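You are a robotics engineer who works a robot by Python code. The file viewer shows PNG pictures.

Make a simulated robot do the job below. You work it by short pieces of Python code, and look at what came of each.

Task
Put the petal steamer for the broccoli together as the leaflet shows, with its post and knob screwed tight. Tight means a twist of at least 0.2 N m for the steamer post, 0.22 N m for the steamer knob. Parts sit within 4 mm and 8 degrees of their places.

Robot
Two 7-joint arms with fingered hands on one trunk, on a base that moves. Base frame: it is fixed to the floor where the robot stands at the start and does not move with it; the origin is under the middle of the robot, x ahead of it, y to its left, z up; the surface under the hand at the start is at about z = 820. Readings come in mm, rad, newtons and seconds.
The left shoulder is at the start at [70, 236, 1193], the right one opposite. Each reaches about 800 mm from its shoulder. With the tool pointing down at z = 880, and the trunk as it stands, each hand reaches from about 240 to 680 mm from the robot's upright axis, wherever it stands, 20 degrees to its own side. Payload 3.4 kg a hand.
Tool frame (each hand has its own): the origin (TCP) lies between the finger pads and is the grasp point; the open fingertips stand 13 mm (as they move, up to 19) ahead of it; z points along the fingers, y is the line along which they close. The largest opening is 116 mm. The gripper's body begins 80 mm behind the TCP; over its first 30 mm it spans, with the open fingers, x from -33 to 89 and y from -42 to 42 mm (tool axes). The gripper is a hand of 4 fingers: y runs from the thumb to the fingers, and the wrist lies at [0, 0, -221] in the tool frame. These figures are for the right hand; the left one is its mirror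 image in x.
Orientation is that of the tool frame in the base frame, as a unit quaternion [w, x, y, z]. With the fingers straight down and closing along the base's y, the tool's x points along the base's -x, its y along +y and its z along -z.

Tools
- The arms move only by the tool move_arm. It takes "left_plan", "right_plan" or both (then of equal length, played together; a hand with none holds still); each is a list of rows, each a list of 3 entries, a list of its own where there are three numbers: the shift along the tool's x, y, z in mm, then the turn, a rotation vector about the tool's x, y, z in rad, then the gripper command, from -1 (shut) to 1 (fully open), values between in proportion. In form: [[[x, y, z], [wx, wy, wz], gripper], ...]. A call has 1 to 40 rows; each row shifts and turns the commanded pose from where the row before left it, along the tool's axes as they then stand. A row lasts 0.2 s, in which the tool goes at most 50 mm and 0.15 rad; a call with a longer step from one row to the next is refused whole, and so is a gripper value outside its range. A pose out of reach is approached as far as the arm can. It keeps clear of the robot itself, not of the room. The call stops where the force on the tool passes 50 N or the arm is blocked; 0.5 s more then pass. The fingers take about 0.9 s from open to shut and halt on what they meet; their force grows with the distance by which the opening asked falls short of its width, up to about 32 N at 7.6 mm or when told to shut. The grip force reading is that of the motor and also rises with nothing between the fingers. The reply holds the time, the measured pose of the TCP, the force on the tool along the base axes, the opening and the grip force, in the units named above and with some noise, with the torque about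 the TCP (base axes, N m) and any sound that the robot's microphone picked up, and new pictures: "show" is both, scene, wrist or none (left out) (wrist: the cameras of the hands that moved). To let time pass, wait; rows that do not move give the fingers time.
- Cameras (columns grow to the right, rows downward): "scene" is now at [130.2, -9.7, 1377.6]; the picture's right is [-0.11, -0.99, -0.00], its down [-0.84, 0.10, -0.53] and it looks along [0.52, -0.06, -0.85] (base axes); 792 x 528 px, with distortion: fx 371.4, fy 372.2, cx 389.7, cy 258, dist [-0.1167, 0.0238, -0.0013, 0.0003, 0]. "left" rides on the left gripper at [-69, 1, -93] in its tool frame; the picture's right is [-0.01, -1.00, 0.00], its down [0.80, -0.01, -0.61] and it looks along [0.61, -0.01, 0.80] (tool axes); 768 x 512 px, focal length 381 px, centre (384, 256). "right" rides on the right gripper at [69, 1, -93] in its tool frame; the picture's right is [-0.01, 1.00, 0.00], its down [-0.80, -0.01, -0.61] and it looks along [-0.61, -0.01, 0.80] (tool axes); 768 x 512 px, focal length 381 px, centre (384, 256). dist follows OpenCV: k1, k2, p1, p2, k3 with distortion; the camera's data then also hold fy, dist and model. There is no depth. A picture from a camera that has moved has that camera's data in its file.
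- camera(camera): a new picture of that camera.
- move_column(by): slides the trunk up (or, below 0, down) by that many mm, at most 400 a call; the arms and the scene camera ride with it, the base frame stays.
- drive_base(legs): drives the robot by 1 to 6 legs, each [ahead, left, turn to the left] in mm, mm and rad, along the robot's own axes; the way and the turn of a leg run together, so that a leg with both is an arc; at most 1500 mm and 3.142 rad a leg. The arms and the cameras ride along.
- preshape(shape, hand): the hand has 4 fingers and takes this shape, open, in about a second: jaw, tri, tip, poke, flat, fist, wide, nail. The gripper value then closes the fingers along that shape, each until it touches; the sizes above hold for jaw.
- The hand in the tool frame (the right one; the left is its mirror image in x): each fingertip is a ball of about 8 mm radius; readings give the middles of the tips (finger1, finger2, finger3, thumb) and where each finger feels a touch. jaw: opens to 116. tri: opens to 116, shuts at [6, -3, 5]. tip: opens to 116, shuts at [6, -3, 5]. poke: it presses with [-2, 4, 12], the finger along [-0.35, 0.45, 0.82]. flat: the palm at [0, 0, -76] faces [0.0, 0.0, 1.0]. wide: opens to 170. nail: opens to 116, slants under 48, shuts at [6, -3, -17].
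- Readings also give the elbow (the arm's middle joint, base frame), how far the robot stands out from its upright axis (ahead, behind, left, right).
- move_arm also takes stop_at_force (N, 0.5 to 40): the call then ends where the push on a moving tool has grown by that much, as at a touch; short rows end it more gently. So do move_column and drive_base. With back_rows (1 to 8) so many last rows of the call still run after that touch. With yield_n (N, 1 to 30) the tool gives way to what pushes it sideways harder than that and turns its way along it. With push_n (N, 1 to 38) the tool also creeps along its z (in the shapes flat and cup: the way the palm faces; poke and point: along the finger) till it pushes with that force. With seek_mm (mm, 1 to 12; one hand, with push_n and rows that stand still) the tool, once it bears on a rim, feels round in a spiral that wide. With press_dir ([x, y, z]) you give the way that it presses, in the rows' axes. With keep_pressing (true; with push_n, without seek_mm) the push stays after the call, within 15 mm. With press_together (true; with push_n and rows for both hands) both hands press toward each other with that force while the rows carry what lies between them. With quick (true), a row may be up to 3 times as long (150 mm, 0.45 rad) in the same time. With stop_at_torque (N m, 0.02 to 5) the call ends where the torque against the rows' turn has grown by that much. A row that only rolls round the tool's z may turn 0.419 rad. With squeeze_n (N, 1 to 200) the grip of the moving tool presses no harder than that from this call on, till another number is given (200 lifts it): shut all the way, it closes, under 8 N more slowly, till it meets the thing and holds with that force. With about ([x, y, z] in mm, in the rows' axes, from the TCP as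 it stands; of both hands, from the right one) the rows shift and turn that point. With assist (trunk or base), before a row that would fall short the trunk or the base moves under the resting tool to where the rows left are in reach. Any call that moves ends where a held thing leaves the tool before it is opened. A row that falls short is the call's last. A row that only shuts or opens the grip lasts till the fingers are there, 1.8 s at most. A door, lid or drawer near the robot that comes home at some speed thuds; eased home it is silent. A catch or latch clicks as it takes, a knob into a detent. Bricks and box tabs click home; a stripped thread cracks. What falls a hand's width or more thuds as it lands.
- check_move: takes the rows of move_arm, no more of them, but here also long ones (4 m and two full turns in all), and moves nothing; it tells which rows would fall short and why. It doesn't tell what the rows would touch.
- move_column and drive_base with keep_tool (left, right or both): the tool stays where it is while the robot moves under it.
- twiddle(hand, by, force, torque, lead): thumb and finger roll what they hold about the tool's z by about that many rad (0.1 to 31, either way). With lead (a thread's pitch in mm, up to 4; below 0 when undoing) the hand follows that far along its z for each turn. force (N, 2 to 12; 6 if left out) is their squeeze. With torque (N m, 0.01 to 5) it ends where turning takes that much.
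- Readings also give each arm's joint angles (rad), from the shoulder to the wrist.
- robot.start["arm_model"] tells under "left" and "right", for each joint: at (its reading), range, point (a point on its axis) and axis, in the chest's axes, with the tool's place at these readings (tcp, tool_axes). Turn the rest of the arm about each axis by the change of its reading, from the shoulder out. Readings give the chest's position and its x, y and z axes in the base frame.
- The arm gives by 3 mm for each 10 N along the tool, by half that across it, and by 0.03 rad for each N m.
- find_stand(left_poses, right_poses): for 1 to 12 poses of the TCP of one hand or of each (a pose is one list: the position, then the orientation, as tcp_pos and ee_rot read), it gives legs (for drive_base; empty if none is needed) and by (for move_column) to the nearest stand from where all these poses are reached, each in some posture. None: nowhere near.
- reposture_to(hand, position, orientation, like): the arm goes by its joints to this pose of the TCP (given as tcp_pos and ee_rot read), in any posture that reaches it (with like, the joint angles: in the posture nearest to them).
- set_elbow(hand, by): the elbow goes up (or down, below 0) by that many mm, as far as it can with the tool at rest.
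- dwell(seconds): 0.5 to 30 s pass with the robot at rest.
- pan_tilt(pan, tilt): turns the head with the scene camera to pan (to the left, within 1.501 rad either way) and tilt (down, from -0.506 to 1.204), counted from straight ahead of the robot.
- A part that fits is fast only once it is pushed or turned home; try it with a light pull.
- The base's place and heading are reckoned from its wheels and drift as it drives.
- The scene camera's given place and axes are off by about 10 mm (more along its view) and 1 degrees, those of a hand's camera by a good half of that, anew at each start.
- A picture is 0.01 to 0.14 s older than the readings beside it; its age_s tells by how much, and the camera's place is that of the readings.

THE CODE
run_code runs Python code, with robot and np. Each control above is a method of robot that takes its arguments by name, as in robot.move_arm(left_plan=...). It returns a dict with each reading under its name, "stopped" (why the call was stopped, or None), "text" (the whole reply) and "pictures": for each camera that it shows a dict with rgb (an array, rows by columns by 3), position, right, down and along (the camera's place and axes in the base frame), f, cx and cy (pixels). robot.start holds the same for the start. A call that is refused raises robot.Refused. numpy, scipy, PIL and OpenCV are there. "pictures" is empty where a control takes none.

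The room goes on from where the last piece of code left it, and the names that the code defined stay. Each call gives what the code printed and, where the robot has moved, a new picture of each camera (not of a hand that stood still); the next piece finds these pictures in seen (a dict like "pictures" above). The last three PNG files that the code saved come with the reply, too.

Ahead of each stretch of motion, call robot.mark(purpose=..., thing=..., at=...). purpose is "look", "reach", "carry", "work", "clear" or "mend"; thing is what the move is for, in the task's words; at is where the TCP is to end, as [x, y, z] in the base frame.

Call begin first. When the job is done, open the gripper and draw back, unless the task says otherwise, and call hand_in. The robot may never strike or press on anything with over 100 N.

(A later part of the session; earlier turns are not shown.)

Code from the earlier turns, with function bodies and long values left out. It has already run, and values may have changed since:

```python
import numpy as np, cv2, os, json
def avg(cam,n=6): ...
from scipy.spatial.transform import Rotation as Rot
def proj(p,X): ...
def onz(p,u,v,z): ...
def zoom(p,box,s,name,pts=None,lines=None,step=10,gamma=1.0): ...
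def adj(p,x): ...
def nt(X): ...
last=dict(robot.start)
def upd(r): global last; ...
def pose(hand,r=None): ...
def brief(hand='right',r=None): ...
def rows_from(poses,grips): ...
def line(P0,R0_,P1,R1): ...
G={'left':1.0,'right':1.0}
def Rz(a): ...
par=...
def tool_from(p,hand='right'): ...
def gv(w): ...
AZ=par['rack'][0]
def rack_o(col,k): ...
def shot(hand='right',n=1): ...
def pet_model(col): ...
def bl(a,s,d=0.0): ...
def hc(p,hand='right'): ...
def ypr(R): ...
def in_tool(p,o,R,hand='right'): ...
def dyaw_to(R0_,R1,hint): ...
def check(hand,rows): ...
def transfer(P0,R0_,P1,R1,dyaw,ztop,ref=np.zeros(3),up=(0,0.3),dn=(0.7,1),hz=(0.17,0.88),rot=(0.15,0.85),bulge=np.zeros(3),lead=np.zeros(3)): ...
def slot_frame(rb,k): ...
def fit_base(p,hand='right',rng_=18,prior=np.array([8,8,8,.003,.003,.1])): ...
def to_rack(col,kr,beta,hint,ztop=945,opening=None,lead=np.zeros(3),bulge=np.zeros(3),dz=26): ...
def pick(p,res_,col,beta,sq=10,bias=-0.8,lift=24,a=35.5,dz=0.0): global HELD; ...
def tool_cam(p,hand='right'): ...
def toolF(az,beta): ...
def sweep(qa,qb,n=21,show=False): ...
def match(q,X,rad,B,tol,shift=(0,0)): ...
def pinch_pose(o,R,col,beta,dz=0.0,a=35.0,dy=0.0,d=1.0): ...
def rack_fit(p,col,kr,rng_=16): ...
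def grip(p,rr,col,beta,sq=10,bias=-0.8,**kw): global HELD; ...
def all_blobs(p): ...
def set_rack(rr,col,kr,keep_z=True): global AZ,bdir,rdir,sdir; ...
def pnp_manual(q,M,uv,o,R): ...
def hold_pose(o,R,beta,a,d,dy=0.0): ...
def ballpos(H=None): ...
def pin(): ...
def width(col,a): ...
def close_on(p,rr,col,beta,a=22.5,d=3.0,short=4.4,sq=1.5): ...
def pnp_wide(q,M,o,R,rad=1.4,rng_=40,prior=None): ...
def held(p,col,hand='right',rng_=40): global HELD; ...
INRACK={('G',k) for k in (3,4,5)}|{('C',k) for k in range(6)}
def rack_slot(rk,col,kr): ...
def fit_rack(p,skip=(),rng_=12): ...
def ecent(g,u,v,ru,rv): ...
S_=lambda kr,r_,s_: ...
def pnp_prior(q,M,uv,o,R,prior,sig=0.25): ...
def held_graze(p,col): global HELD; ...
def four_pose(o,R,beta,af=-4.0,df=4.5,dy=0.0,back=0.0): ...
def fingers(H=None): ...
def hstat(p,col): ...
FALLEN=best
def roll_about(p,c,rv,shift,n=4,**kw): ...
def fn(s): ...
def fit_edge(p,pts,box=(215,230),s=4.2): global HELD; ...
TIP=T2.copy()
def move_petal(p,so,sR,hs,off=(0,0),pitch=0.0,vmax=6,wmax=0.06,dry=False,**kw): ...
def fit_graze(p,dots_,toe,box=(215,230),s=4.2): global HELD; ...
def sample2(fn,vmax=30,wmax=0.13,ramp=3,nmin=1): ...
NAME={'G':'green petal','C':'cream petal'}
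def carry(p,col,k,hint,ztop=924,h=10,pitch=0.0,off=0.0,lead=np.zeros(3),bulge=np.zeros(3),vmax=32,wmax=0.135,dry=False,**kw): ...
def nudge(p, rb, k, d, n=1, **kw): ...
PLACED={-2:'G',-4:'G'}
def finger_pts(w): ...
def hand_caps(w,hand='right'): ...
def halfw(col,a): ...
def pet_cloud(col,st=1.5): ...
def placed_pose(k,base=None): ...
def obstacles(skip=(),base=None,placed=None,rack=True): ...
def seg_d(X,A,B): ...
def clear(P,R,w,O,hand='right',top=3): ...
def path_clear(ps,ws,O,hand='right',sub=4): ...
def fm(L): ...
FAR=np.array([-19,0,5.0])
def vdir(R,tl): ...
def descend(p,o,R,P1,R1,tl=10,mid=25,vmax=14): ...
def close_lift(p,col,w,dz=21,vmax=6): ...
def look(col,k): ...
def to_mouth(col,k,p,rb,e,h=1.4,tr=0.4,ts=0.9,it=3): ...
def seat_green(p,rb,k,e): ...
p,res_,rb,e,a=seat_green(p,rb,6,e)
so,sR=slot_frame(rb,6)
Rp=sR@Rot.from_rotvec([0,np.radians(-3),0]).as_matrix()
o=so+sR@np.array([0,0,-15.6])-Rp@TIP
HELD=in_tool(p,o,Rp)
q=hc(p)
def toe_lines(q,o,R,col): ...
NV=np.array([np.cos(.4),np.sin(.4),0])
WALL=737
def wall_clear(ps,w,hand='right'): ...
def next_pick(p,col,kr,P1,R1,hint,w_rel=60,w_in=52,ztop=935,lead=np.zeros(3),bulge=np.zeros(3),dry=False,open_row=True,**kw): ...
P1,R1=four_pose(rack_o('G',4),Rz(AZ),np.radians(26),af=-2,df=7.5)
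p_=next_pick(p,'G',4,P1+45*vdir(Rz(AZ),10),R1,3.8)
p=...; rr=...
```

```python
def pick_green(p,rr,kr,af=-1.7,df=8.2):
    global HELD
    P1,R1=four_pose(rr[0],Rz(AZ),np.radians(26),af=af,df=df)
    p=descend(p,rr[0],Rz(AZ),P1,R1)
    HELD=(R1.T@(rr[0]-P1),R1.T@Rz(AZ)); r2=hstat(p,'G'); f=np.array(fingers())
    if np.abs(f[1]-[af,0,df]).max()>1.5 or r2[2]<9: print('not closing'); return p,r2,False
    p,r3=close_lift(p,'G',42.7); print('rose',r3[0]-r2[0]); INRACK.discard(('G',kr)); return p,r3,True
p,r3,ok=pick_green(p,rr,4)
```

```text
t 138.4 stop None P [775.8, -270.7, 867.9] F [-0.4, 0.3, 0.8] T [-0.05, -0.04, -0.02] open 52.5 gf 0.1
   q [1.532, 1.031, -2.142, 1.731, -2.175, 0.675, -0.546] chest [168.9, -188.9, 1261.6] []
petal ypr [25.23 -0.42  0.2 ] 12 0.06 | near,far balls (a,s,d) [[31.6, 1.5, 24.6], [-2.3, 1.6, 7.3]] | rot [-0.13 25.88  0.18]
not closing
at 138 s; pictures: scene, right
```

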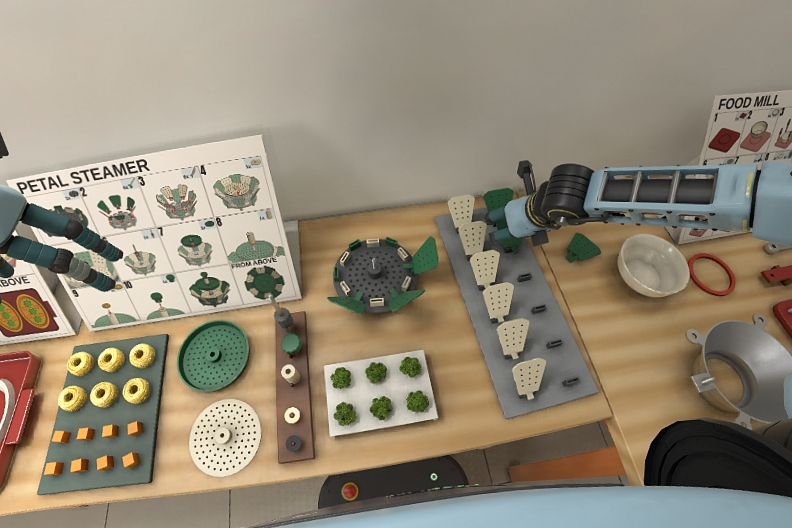

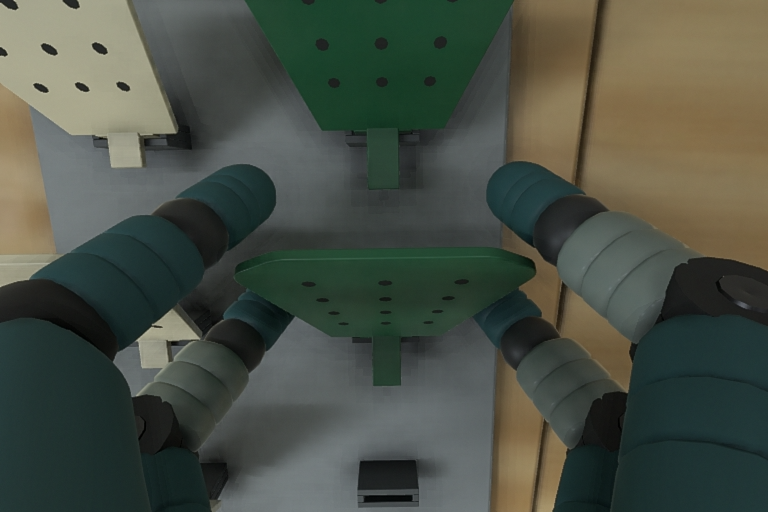

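```python
def close_lift(p,col,w,want=None,dz=21,vmax=6):
    P0,R0_=tool_from(p); robot.mark(purpose="carry",thing=NAME[col],at=(P0+[0,0,dz]).round(1).tolist())
    v=np.zeros(3)
    if want is not None: v=HELD[1]@bl(*(np.array(want)-np.array(fingers()[1])))
    G['right']=gv(w); ps=sample2(line(P0,R0_,P0+[0,0,dz],R0_),vmax=vmax,ramp=1)
    rows=[[v.tolist(),[0,0,0],G['right']]]+[[[0,0,0],[0,0,0],G['right']]]*2+rows_from(ps,[G['right']]*len(ps))
    upd(robot.move_arm(right_plan=rows,squeeze_n=1)); brief(); shot(); p=shot(n=2); return p,hstat(p,col)
def pick_green(p,rr,kr,af=-1.7,df=8.2):
    global HELD
    P1,R1=four_pose(rr[0],Rz(AZ),np.radians(26),af=af,df=df)
    p=descend(p,rr[0],Rz(AZ),P1,R1)
    HELD=(R1.T@(rr[0]-P1),R1.T@Rz(AZ)); r2=hstat(p,'G'); f=np.array(fingers())
    if np.abs(f[1]-[af,0,df]).max()>2.5 or r2[2]<9: print('not closing'); return p,r2,False
    p,r3=close_lift(p,'G',42.7,want=(af,0,df)); print('rose',r3[0]-r2[0]); INRACK.discard(('G',kr)); return p,r3,True
r2=r3; p,r3=close_lift(p,'G',42.7,want=(-1.7,0,8.2)); print('rose',r3[0]-r2[0]); INRACK.discard(('G',4))
ps=carry(p,'G',4,1.43,dry=True,vmax=26,wmax=0.14,ztop=930,h=9); print(fm(path_clear(ps,42,obstacles(),sub=2)),wall_clear(ps,42))
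P,R=ps[-1]; print(check('right',rows_from(ps+[(P-[0,0,35],R)],[G['right']]*40)))
```

```text
t 140.4 stop None P [777.6, -271.3, 887.8] F [0.4, -0.2, -0.5] T [-0.01, -0.01, -0.02] open 43.8 gf 0.0
   q [1.58, 1.072, -2.128, 1.772, -2.129, 0.717, -0.595] chest [168.9, -188.9, 1261.6] ['right_touch: [-, [-17.4, 24.8, -2.8], [-18.5, -24.6, -2.5], -]']
petal ypr [25.05  1.19  0.4 ] 12 0.05 | near,far balls (a,s,d) [[32.6, 0.6, 26.1], [-1.6, 0.4, 9.7]] | rot [-0.29 27.38 -0.15]
rose [-0.14 -1.87 21.97]
22 rows
every row is in reach
right fingertips at the last pose, as now bent (base frame): [[621.0, 89.0, 912.0], [632.0, 57.0, 896.0], [576.0, 39.0, 896.0], [565.0, 70.0, 913.0]]
[(14.7, 'C4', 'th.mid', 0.0), (23.0, 'C3', 'f3.prox', 0.0), (25.2, 'P6', 'f3.mid', 22.0), (33.4, 'sock', 'f2.tip', 22.0), (34.0, 'G5', 'th.tip', 0.0)] 79.9
every row is in reach
right fingertips at the last pose, as now bent (base frame): [[621.0, 89.0, 877.0], [632.0, 57.0, 861.0], [576.0, 39.0, 861.0], [565.0, 70.0, 878.0]]
at 141 s; pictures: scene, right
```

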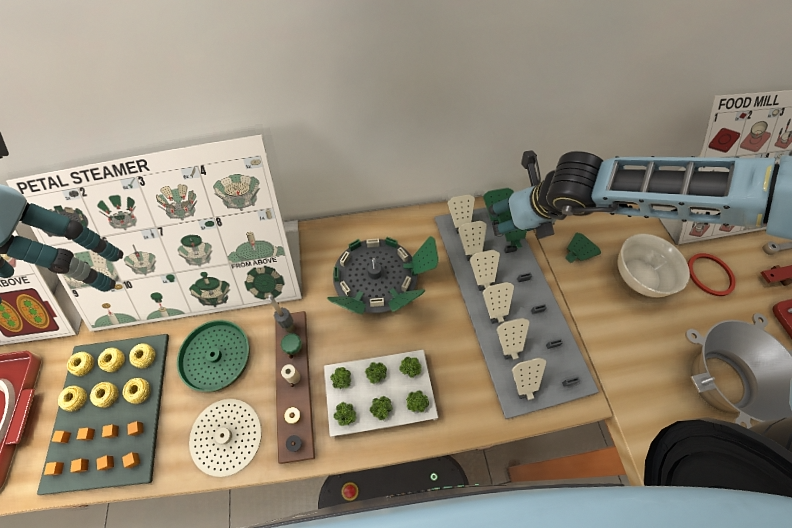

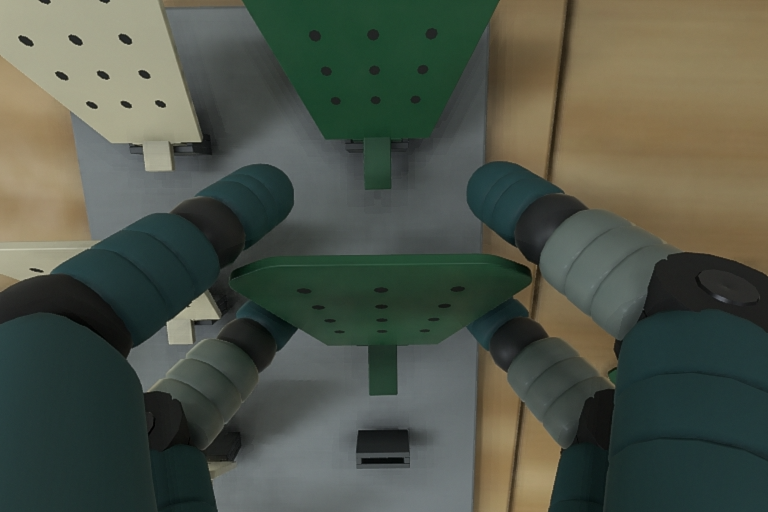

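```python
out=carry(p,'G',4,1.43,vmax=28,wmax=0.14,ztop=930,h=8)
p,res_,rb,e,a=look('G',4); print(fingers(), last['right_touch'], rb[0], ypr(rb[1]))
if res_[2]>=9 and np.abs(a).max()<3 and np.abs(e[:2]).max()<7:
    p,res_,rb,e,a=to_mouth('G',4,p,rb,e,h=2.5)
    if abs(e[0])<0.4 and abs(e[1])<0.9:
        nudge(p,rb,4,[-e[0]*.5,-e[1]*.7,-e[2]-4],n=2); brief()
        p,res_,rb,e,a=look('G',4); print(fingers())
```

```text
21 rows
t 145.9 stop None P [599.4, 62.9, 907.3] F [0.3, 0.0, -0.1] T [0.0, 0.0, 0.03] open 43.2 gf 0.1
   q [1.419, 0.251, -1.857, 1.34, -1.414, 0.782, -2.061] chest [166.9, -188.3, 1260.6] ['right_touch: [-, [-17.5, 24.8, -3.0], [-17.5, -24.9, -3.9], -]']
tip-slot [-1.6  -1.09  9.79] ypr [ 0.19 -0.96  0.64] pinch [ 10.64   1.11 -19.46] n 12 43 rms 0.04 0.06
tip-slot [-1.59 -1.08  9.79] ypr [ 0.19 -0.96  0.64] pinch [ 10.64   1.11 -19.47] n 12 43 rms 0.04 0.06
[[32.0, 0.9, 26.9], [-2.0, 0.8, 9.9]] [None, [-17.5, 24.8, -3.0], [-17.5, -24.9, -3.9], None] [628.62 -35.14 842.7 ] [-12.65   0.07  -0.03]
tip-slot [-0.76  0.    2.92] ypr [ 0.04 -0.77  0.59] pinch [ 10.69   1.01 -19.37] n 12 37 rms 0.04 0.06
tip-slot [-0.92  0.34  2.45] ypr [ 0.02 -0.28  0.47] pinch [ 10.84   0.67 -19.04] n 12 37 rms 0.05 0.05
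tip-slot [1.68 0.93 1.8 ] ypr [ 0.07 -0.33  0.51] pinch [ 10.82   0.68 -18.99] n 12 35 rms 0.06 0.05
at 148 s; pictures: scene, right
```

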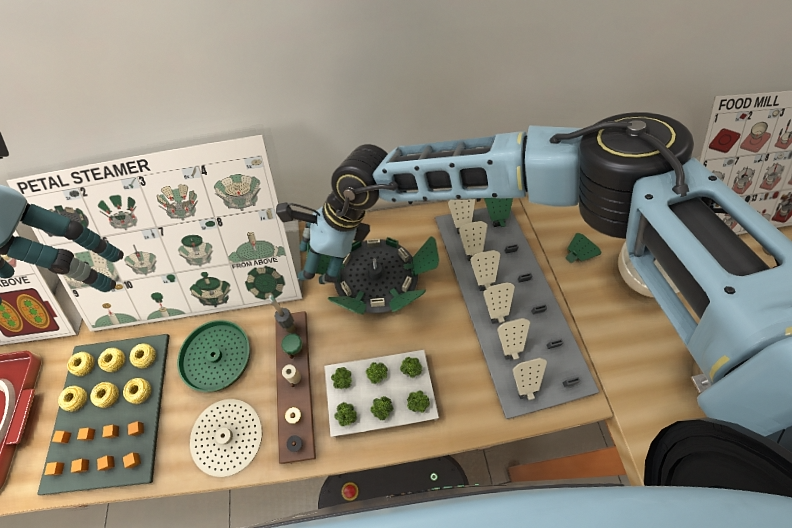

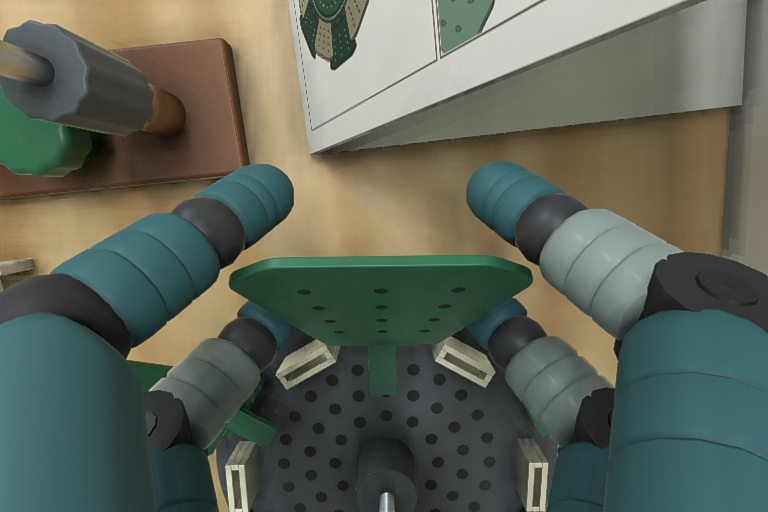

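```python
def path_slot(p,rb,k,e,pts,gs=None,**kw):
    so,sR=slot_frame(rb,k); P0,R0_=tool_from(p); X=np.array([e]+[list(x) for x in pts],float); D=np.diff(X,axis=0)
    gs=gs or [G['right']]*len(D); G['right']=gs[-1]
    return upd(robot.move_arm(right_plan=[[(R0_.T@(sR@d)).tolist(),[0,0,0],g] for d,g in zip(D,gs)],**kw))
SWEEP=[(-1.6,0,1.0),(-1.2,0,-0.8),(-0.4,0,-1.4),(0.4,0,-1.9),(1.2,0,-2.4),(0,0,-3.5)]
e2=e.copy(); e2[0]-=0.5; e2[1]-=0.4
path_slot(p,rb,4,e2,SWEEP); brief()
p,res_,rb,e,a=look('G',4); print(fingers())
```

```text
t 149.6 stop None P [596.3, 63.7, 894.5] F [0.0, -0.8, -0.1] T [-0.01, -0.02, -0.01] open 43.2 gf 0.1
   q [1.419, 0.236, -1.897, 1.325, -1.391, 0.747, -2.07] chest [168.3, -189.3, 1257.9] []
tip-slot [-2.37  0.45  0.36] ypr [-0.2   0.69 -0.01] pinch [ 12.11   0.78 -21.39] n 12 35 rms 0.06 0.06
[[30.6, 0.9, 28.1], [-3.8, 0.8, 12.1]]
at 150 s; pictures: scene, right
```

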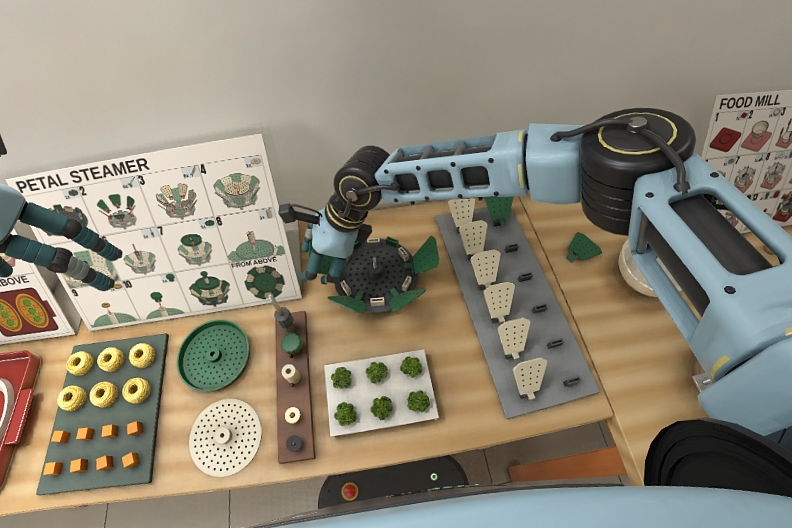

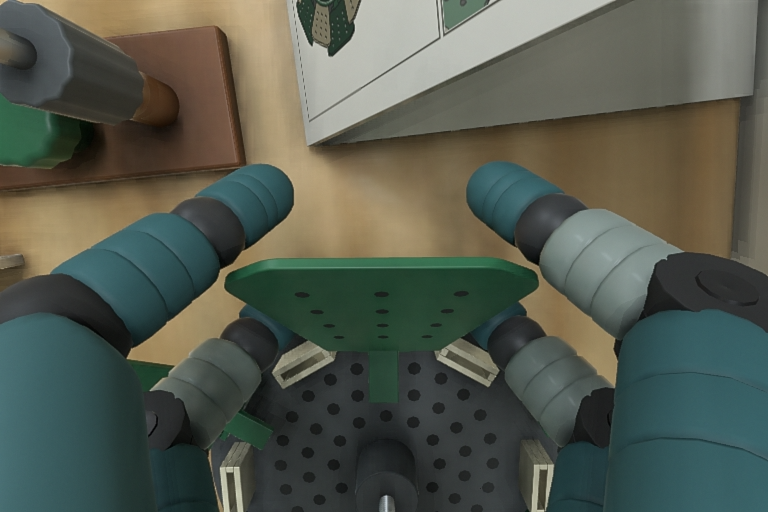

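```python
robot.mark(purpose="mend",thing="green petal",at=(pose('right')[0]+[0,0,5]).round(1).tolist())
nudge(p,rb,4,[0.5,-0.3,5.0],n=2); brief()
p,res_,rb,e,a=look('G',4); print(fingers())
```

```text
t 150.4 stop None P [598.1, 63.6, 899.2] F [-0.8, 0.6, -0.1] T [0.0, 0.0, 0.0] open 43.6 gf 0.1
   q [1.429, 0.239, -1.894, 1.335, -1.391, 0.754, -2.063] chest [168.3, -189.3, 1257.9] []
tip-slot [-2.66  0.7   2.41] ypr [-0.71  1.01 -0.55] pinch [ 10.92   0.59 -19.24] n 11 37 rms 0.04 0.05
[[32.8, 1.0, 26.6], [-1.8, 0.8, 10.8]]
at 150 s; pictures: scene, right
```

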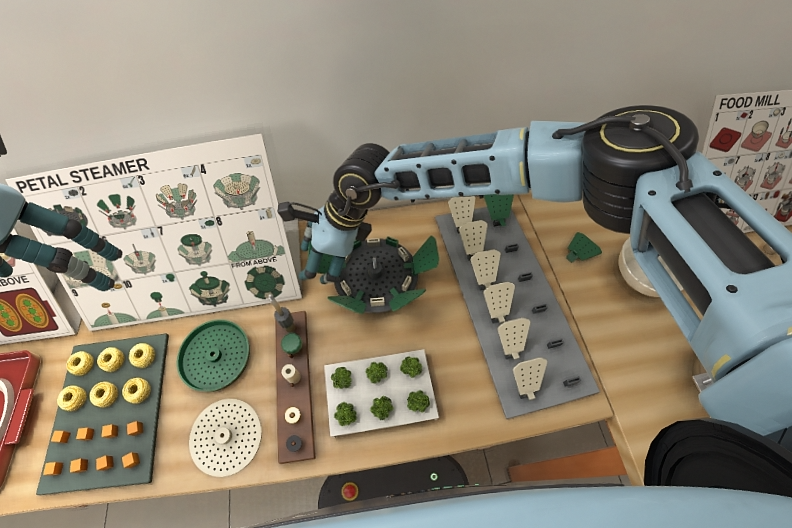

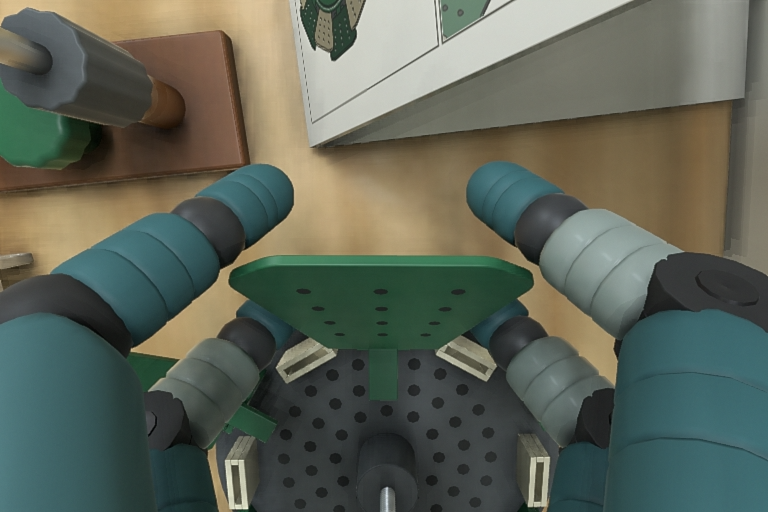

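```python
robot.mark(purpose="carry",thing="green petal",at=(pose('right')[0]+[0,0,-18]).round(1).tolist())
nudge(p,rb,4,[-e[0],-e[1]*0.8,-0.8]); p,res_,rb,e,a=look('G',4)
if abs(e[0])<0.9 and abs(e[1])<1.2:
    path_slot(p,rb,4,e,[(e[0]*0.3,e[1]*0.3,0.8),(e[0]*0.3,e[1]*0.3,-1.2),(e[0]*0.3,e[1]*0.3,-3.2)]); brief()
    p,res_,rb,e,a=look('G',4); print(fingers())
```

```text
tip-slot [-0.94  0.34  2.4 ] ypr [-0.73  1.08 -0.47] pinch [ 10.9    0.61 -19.19] n 11 36 rms 0.05 0.05
at 151 s; pictures: scene
```

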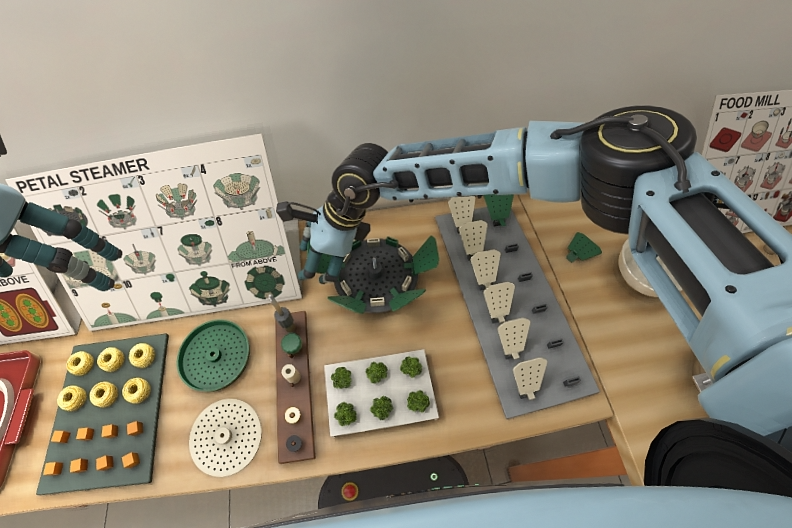

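```python
def tool_in_slot(p,rb,k):
    so,sR=slot_frame(rb,k); P,R=tool_from(p); return sR.T@(P+R@np.array([-12,0,28.])-so)
t0=tool_in_slot(p,rb,4)
path_slot(p,rb,4,e,[(-0.35,0.1,1.0),(-0.35,0.1,-1.0),(-0.35,0.1,-3.0)]); brief(); cmd=np.array([-0.35,0.1,-3.0])-e
p,res_,rb,e,a=look('G',4); print(fingers(),'cmd',cmd,'got',tool_in_slot(p,rb,4)-t0)
```

```text
t 152.1 stop None P [598.0, 68.6, 892.2] F [0.2, -0.8, -0.2] T [0.0, 0.03, -0.01] open 43.6 gf 0.0
   q [1.41, 0.218, -1.892, 1.299, -1.389, 0.75, -2.079] chest [168.3, -189.3, 1257.9] []
tip-slot [-0.14 -0.67 -3.01] ypr [-0.38  2.41 -0.04] pinch [ 10.86   0.6  -18.61] n 12 33 rms 0.05 0.05
[[33.7, 0.8, 26.2], [-1.2, 0.5, 11.2]] cmd [ 0.59 -0.24 -5.4 ] got [ 1.97 -1.28 -5.68]
at 152 s; pictures: scene, right
```

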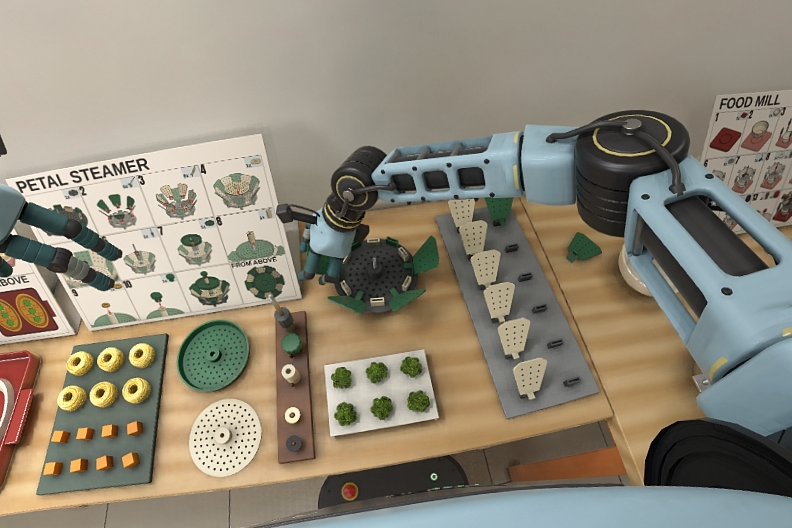

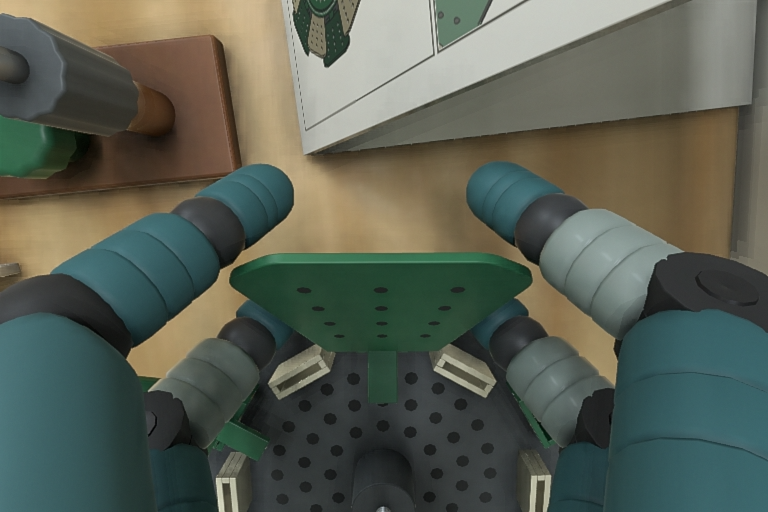

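```python
def seated(p,rb,col,k,pitch=-2):
    global HELD
    so,sR=slot_frame(rb,k); Rp=sR@Rot.from_rotvec([0,np.radians(pitch),0]).as_matrix(); o=so+sR@np.array([0,0,-15])-Rp@TIP
    HELD=in_tool(p,o,Rp); rr=held_graze(p,col); e=sR.T@(rr[0]+rr[1]@TIP-so); print('seat',e,ypr(sR.T@rr[1]),rr[2:]); return rr,e
def seat_green(p,rb,k,e,a):
    so,sR=slot_frame(rb,k); P0,R0_=tool_from(p); T=lambda d:(R0_.T@(sR@np.array(d,float))).tolist()
    dz=-(15.6+e[2])-3.5; g0=G['right']; G['right']=gv(37); i=-(0.7*max(a[1]+1,0)+0.6)/3
    rows=[[T([i,0,dz/4]),[0,0,0],g0]]*3+[[T([-0.3,0,dz/4]),[0,0,0],G['right']],[T([-0.3,0,-1.5]),[0,0,0],G['right']],[T([-0.3,0,-1.0]),[0,0,0],G['right']]]
    robot.mark(purpose="work",thing="green petal",at=(P0+[0,0,dz-3]).round(1).tolist())
    upd(robot.move_arm(right_plan=rows)); brief(); shot(); p=shot(n=2); rb=fit_base(p); return (p,rb)+seated(p,rb,'G',k)
p,rb,res_,e=seat_green(p,rb,4,e,a); print(fingers(),rb[0],ypr(rb[1]))
```

```text
t 153.7 stop None P [598.1, 64.9, 873.4] F [0.2, -0.5, -0.3] T [0.02, 0.01, -0.04] open 37.0 gf 0.0
   q [1.37, 0.211, -1.901, 1.265, -1.398, 0.728, -2.105] chest [168.4, -189.3, 1257.9] []
seat [ -0.29  -0.3  -15.75] [-0.06 -1.65 -0.07] (12, np.float64(0.06336021565697887))
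[[25.5, 0.5, 32.5], [-8.3, 0.5, 15.2]] [629.16 -35.24 841.98] [-12.58   0.13  -0.01]
at 154 s; pictures: scene, right
```

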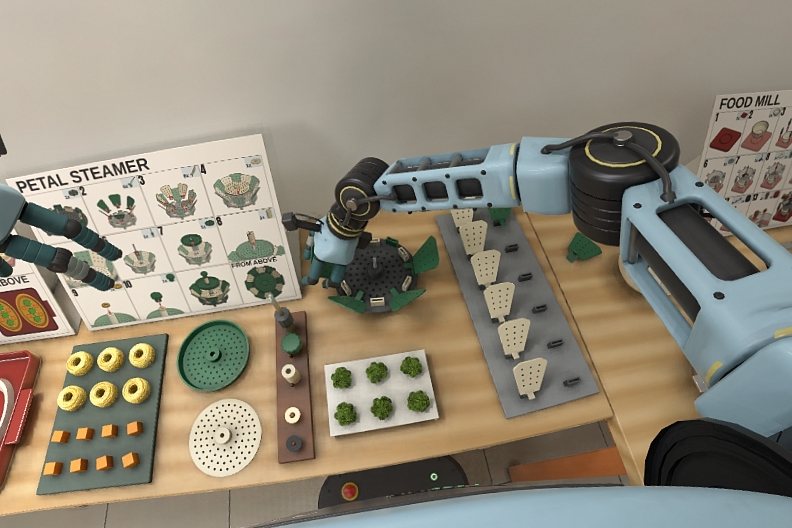

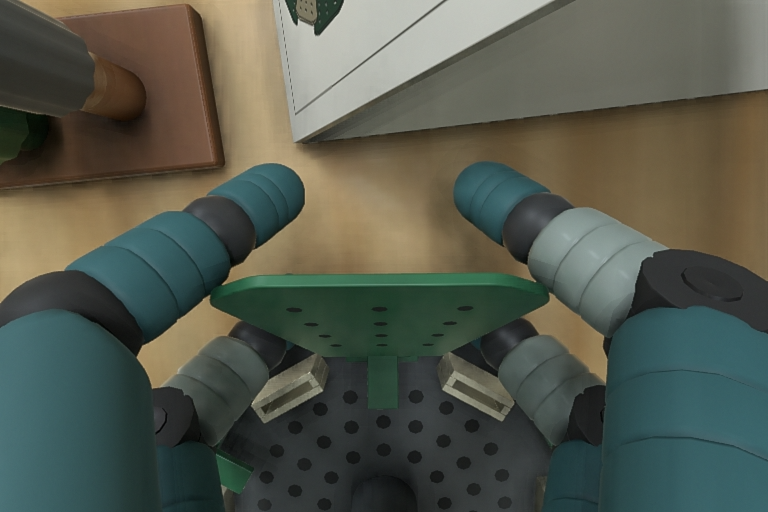

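```python
PLACED[4]='G'; p_post2=p
P1,R1=four_pose(rack_o('G',5),Rz(AZ),np.radians(26),af=-1.7,df=8.2); print('wall at grasp',wall_clear([(P1,R1)],52))
p_=next_pick(p,'G',5,P1+45*vdir(Rz(AZ),10),R1,-1.43,bulge=-20*NV)
if p_ is not None:
    p=p_; rr=rack_fit(p,'G',5)
```

```text
wall at grasp 13.3
15 rows [(2.1, 'P4', 'f2.tip', 1.3), (8.0, 'P6', 'f3.prox', 0.0), (13.8, 'G5', 'f1.tip', 14.0), (17.8, 'P-2', 'f3.tip', 9.0), (20.3, 'sock', 'f2.tip', 0.0)] wall 21.1
t 158.5 stop None P [832.5, -246.5, 910.6] F [0.1, 0.0, -0.2] T [0.01, 0.0, -0.01] open 52.6 gf 0.0
   q [1.611, 0.909, -2.103, 1.527, -1.888, 0.709, -0.785] chest [168.5, -190.1, 1262.4] []
petal [-0.38  0.44  0.66] [25.35 -0.31  0.17] (12, np.float64(0.037423431299896885))
at 158 s; pictures: scene, right
```

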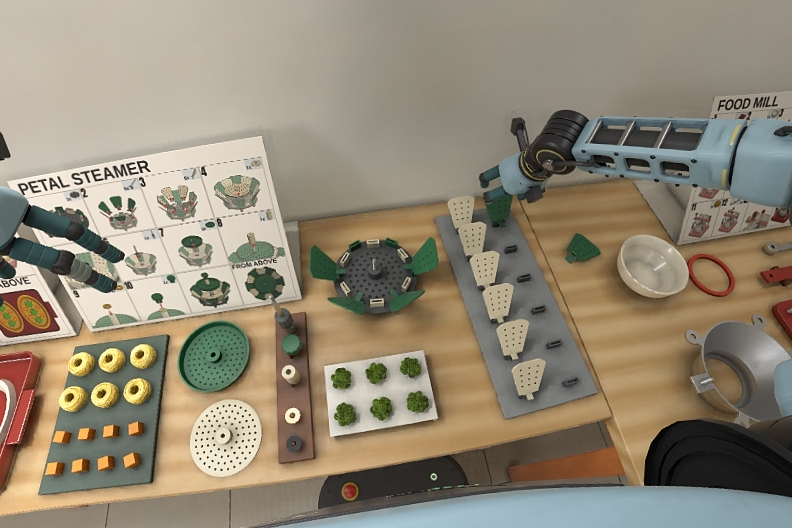

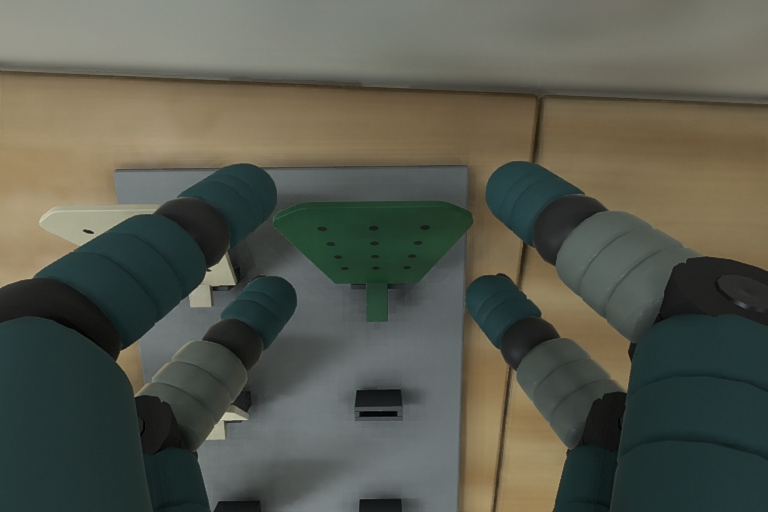

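```python
q=hc(p)
for uv in [(20,71),(300,82),(530,95),(750,102)]: print(nt(onz(q,*uv,820)).round(1))
wn=min(nt(onz(q,*uv,820))[0] for uv in [(20,71),(300,82),(530,95)])
if wn>728:
    p,r3,ok=pick_green(p,rr,5)
    ps=carry(p,'G',2,0.38,dry=True,vmax=28,wmax=0.14,ztop=930,h=7); print(fm(path_clear(ps,42,obstacles(),sub=2)),wall_clear(ps,42))
```

```text
[ 737.5 -381.1  820. ]
[ 736.8 -511.9  820. ]
[ 734.4 -621.1  820. ]
[ 734.6 -726.6  820. ]
t 159.8 stop None P [840.4, -238.4, 866.3] F [0.4, -0.4, 0.5] T [0.01, -0.01, -0.02] open 52.3 gf 0.1
   q [1.494, 0.815, -2.096, 1.379, -1.885, 0.616, -0.792] chest [168.9, -189.8, 1262.4] []
petal ypr [25.35 -0.27 -1.79] 12 0.05 | near,far balls (a,s,d) [[34.1, 0.8, 27.3], [0.3, 1.4, 9.9]] | rot [ 2.03 25.83  0.44]
t 162.0 stop None P [837.4, -242.3, 890.6] F [1.0, -0.6, -0.3] T [0.0, -0.01, -0.01] open 43.1 gf 0.1
   q [1.543, 0.864, -2.086, 1.45, -1.885, 0.665, -0.796] chest [168.7, -190.0, 1262.4] ['right_touch: [-, [-18.0, 25.2, -2.0], [-17.9, -25.2, -2.2], -]']
petal ypr [25.34 -0.77  0.2 ] 12 0.04 | near,far balls (a,s,d) [[31.5, 0.8, 26.1], [-2.2, 0.8, 8.4]] | rot [ 0.01 25.39 -0.08]
rose [-1.74 -1.26 24.28]
18 rows
every row is in reach
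right fingertips at the last pose, as now bent (base frame): [[736.0, 34.0, 907.0], [712.0, 9.0, 892.0], [668.0, 49.0, 892.0], [692.0, 73.0, 907.0]]
[(14.3, 'C5', 'th.mid', 0.0), (23.0, 'C4', 'f3.prox', 0.0), (24.5, 'P4', 'f3.mid', 18.0), (31.2, 'sock', 'f2.tip', 18.0), (69.9, 'P-2', 'f3.tip', 8.5)] 14.7
at 162 s; pictures: scene, right
```

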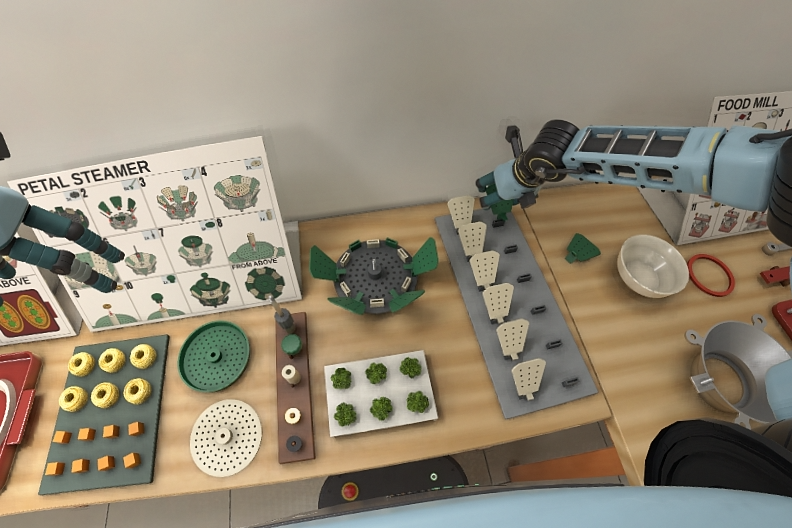

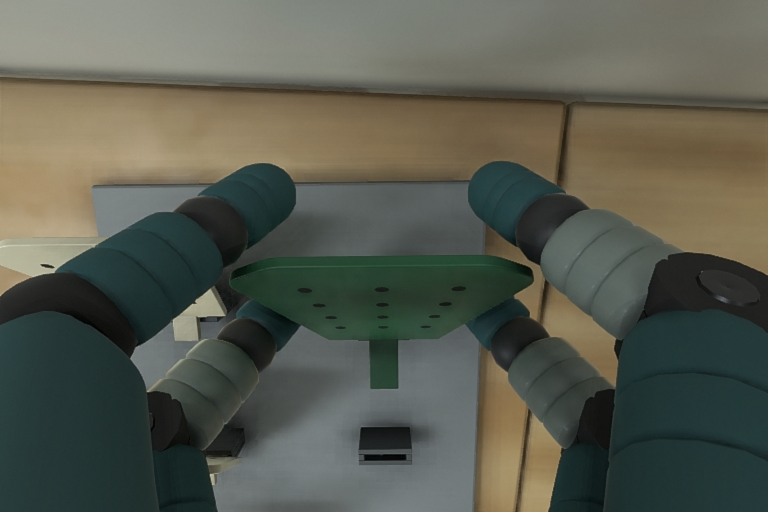

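```python
def enter(col,k,p,res_,rb,e,a,h=2.6):
    # one correcting move, one look, then down into the mouth
    for i in range(3):
        d=np.array([-e[0],-e[1],min(0,h-e[2])])*(1 if i==0 else 0.7); t0=tool_in_slot(p,rb,k)
        nudge(p,rb,k,d,n=max(1,int(np.ceil(np.linalg.norm(d)/5))))
        p,res_,rb,e,a=look(col,k); print('   cmd',d,'got',tool_in_slot(p,rb,k)-t0)
        if abs(e[0])<1.0 and abs(e[1])<1.3: break
    else: return p,res_,rb,e,a
    c=e[:2]*0.45; t0=tool_in_slot(p,rb,k); path_slot(p,rb,k,e,[(*c,0.8),(*c,-1.2),(*c,-3.2)]); cmd=np.r_[c,-3.2]-e
    p,res_,rb,e,a=look(col,k); print('   cmd',cmd,'got',tool_in_slot(p,rb,k)-t0,fingers())
    return p,res_,rb,e,a
out=carry(p,'G',2,0.38,vmax=28,wmax=0.14,ztop=930,h=7,bulge=-12*NV)
p,res_,rb,e,a=look('G',2)
if res_[2]>=9 and np.abs(a).max()<3 and np.abs(e[:2]).max()<7:
    p,res_,rb,e,a=enter('G',2,p,res_,rb,e,a)
```

```text
18 rows
t 167.0 stop None P [701.3, 40.1, 903.1] F [1.0, 0.3, 0.0] T [0.01, -0.02, 0.02] open 42.4 gf 0.1
   q [1.515, 0.197, -1.998, 1.293, -1.873, 0.808, -0.693] chest [170.1, -188.1, 1257.6] ['right_touch: [-, [-18.0, 23.4, -2.0], [-18.3, -24.2, -2.5], -]']
tip-slot [-0.19 -2.69  6.2 ] ypr [-0.23 -0.17  0.45] pinch [ 11.21   0.58 -19.36] n 12 42 rms 0.05 0.06
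tip-slot [-0.19 -2.68  6.2 ] ypr [-0.24 -0.16  0.47] pinch [ 11.21   0.59 -19.37] n 12 42 rms 0.05 0.06
tip-slot [-0.09 -0.68  3.74] ypr [-0.65 -0.87 -0.32] pinch [ 11.02   0.36 -19.89] n 11 43 rms 0.06 0.07
   cmd [ 0.19  2.68 -3.6 ] got [-0.26  2.36 -2.45]
tip-slot [-0.3   0.81 -2.66] ypr [-0.14 -0.22 -0.07] pinch [ 11.22   0.94 -19.36] n 12 39 rms 0.04 0.07
   cmd [ 0.05  0.37 -6.94] got [ 0.04  2.1  -6.38] [[31.0, 1.0, 26.4], [-2.6, 1.1, 8.6]]
at 169 s; pictures: scene, right
```

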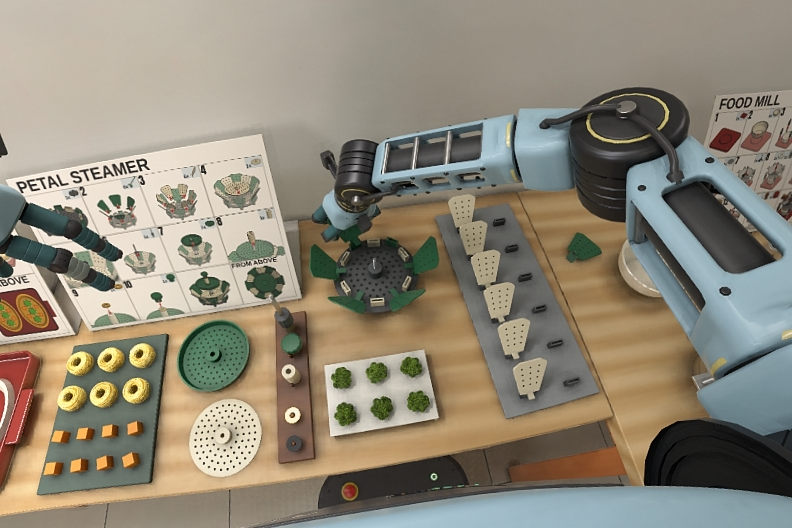

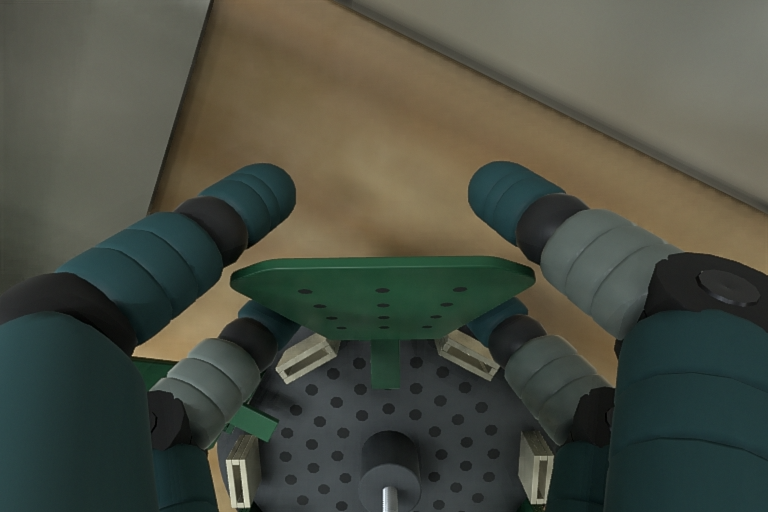

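```python
p,rb,res_,e=seat_green(p,rb,2,e,a); print(fingers(),rb[0],ypr(rb[1]))
print(FALLEN, ypr(FALLEN[1]), nt(FALLEN[0]))
s=avg('scene',6); sq=adj(s,par['S'])
zoom(s,(540,205,660,305),10,'a.png',pts=proj(sq,FALLEN[0]+pet_model('G')@FALLEN[1].T),gamma=0.7,step=20)
```

```text
t 170.4 stop None P [697.7, 40.9, 873.8] F [0.1, -0.3, -0.4] T [-0.01, 0.0, 0.03] open 34.5 gf 0.9
   q [1.456, 0.154, -2.039, 1.225, -1.904, 0.752, -0.674] chest [168.7, -188.6, 1262.2] ['right_touch: [-, [-19.1, 24.2, -7.4], [-18.1, -22.9, -8.3], -]']
seat [ -0.15   0.36 -15.67] [ 0.02 -2.85 -0.23] (12, np.float64(0.09283589083455211))
[[23.1, 0.6, 32.5], [-9.6, 0.8, 13.3]] [629.36 -33.82 843.09] [-12.65   0.13   0.06]
(array([ 779.64, -426.82,  828.43]), array([[ 0.38,  0.65,  0.66],
       [-0.33,  0.76, -0.56],
       [-0.86, -0.  ,  0.5 ]]), 9, np.float64(0.035652603390722314)) [-40.66  59.84  -0.29] [ 551.88 -696.73  828.43]
at 170 s; pictures: scene, right, a.png
```

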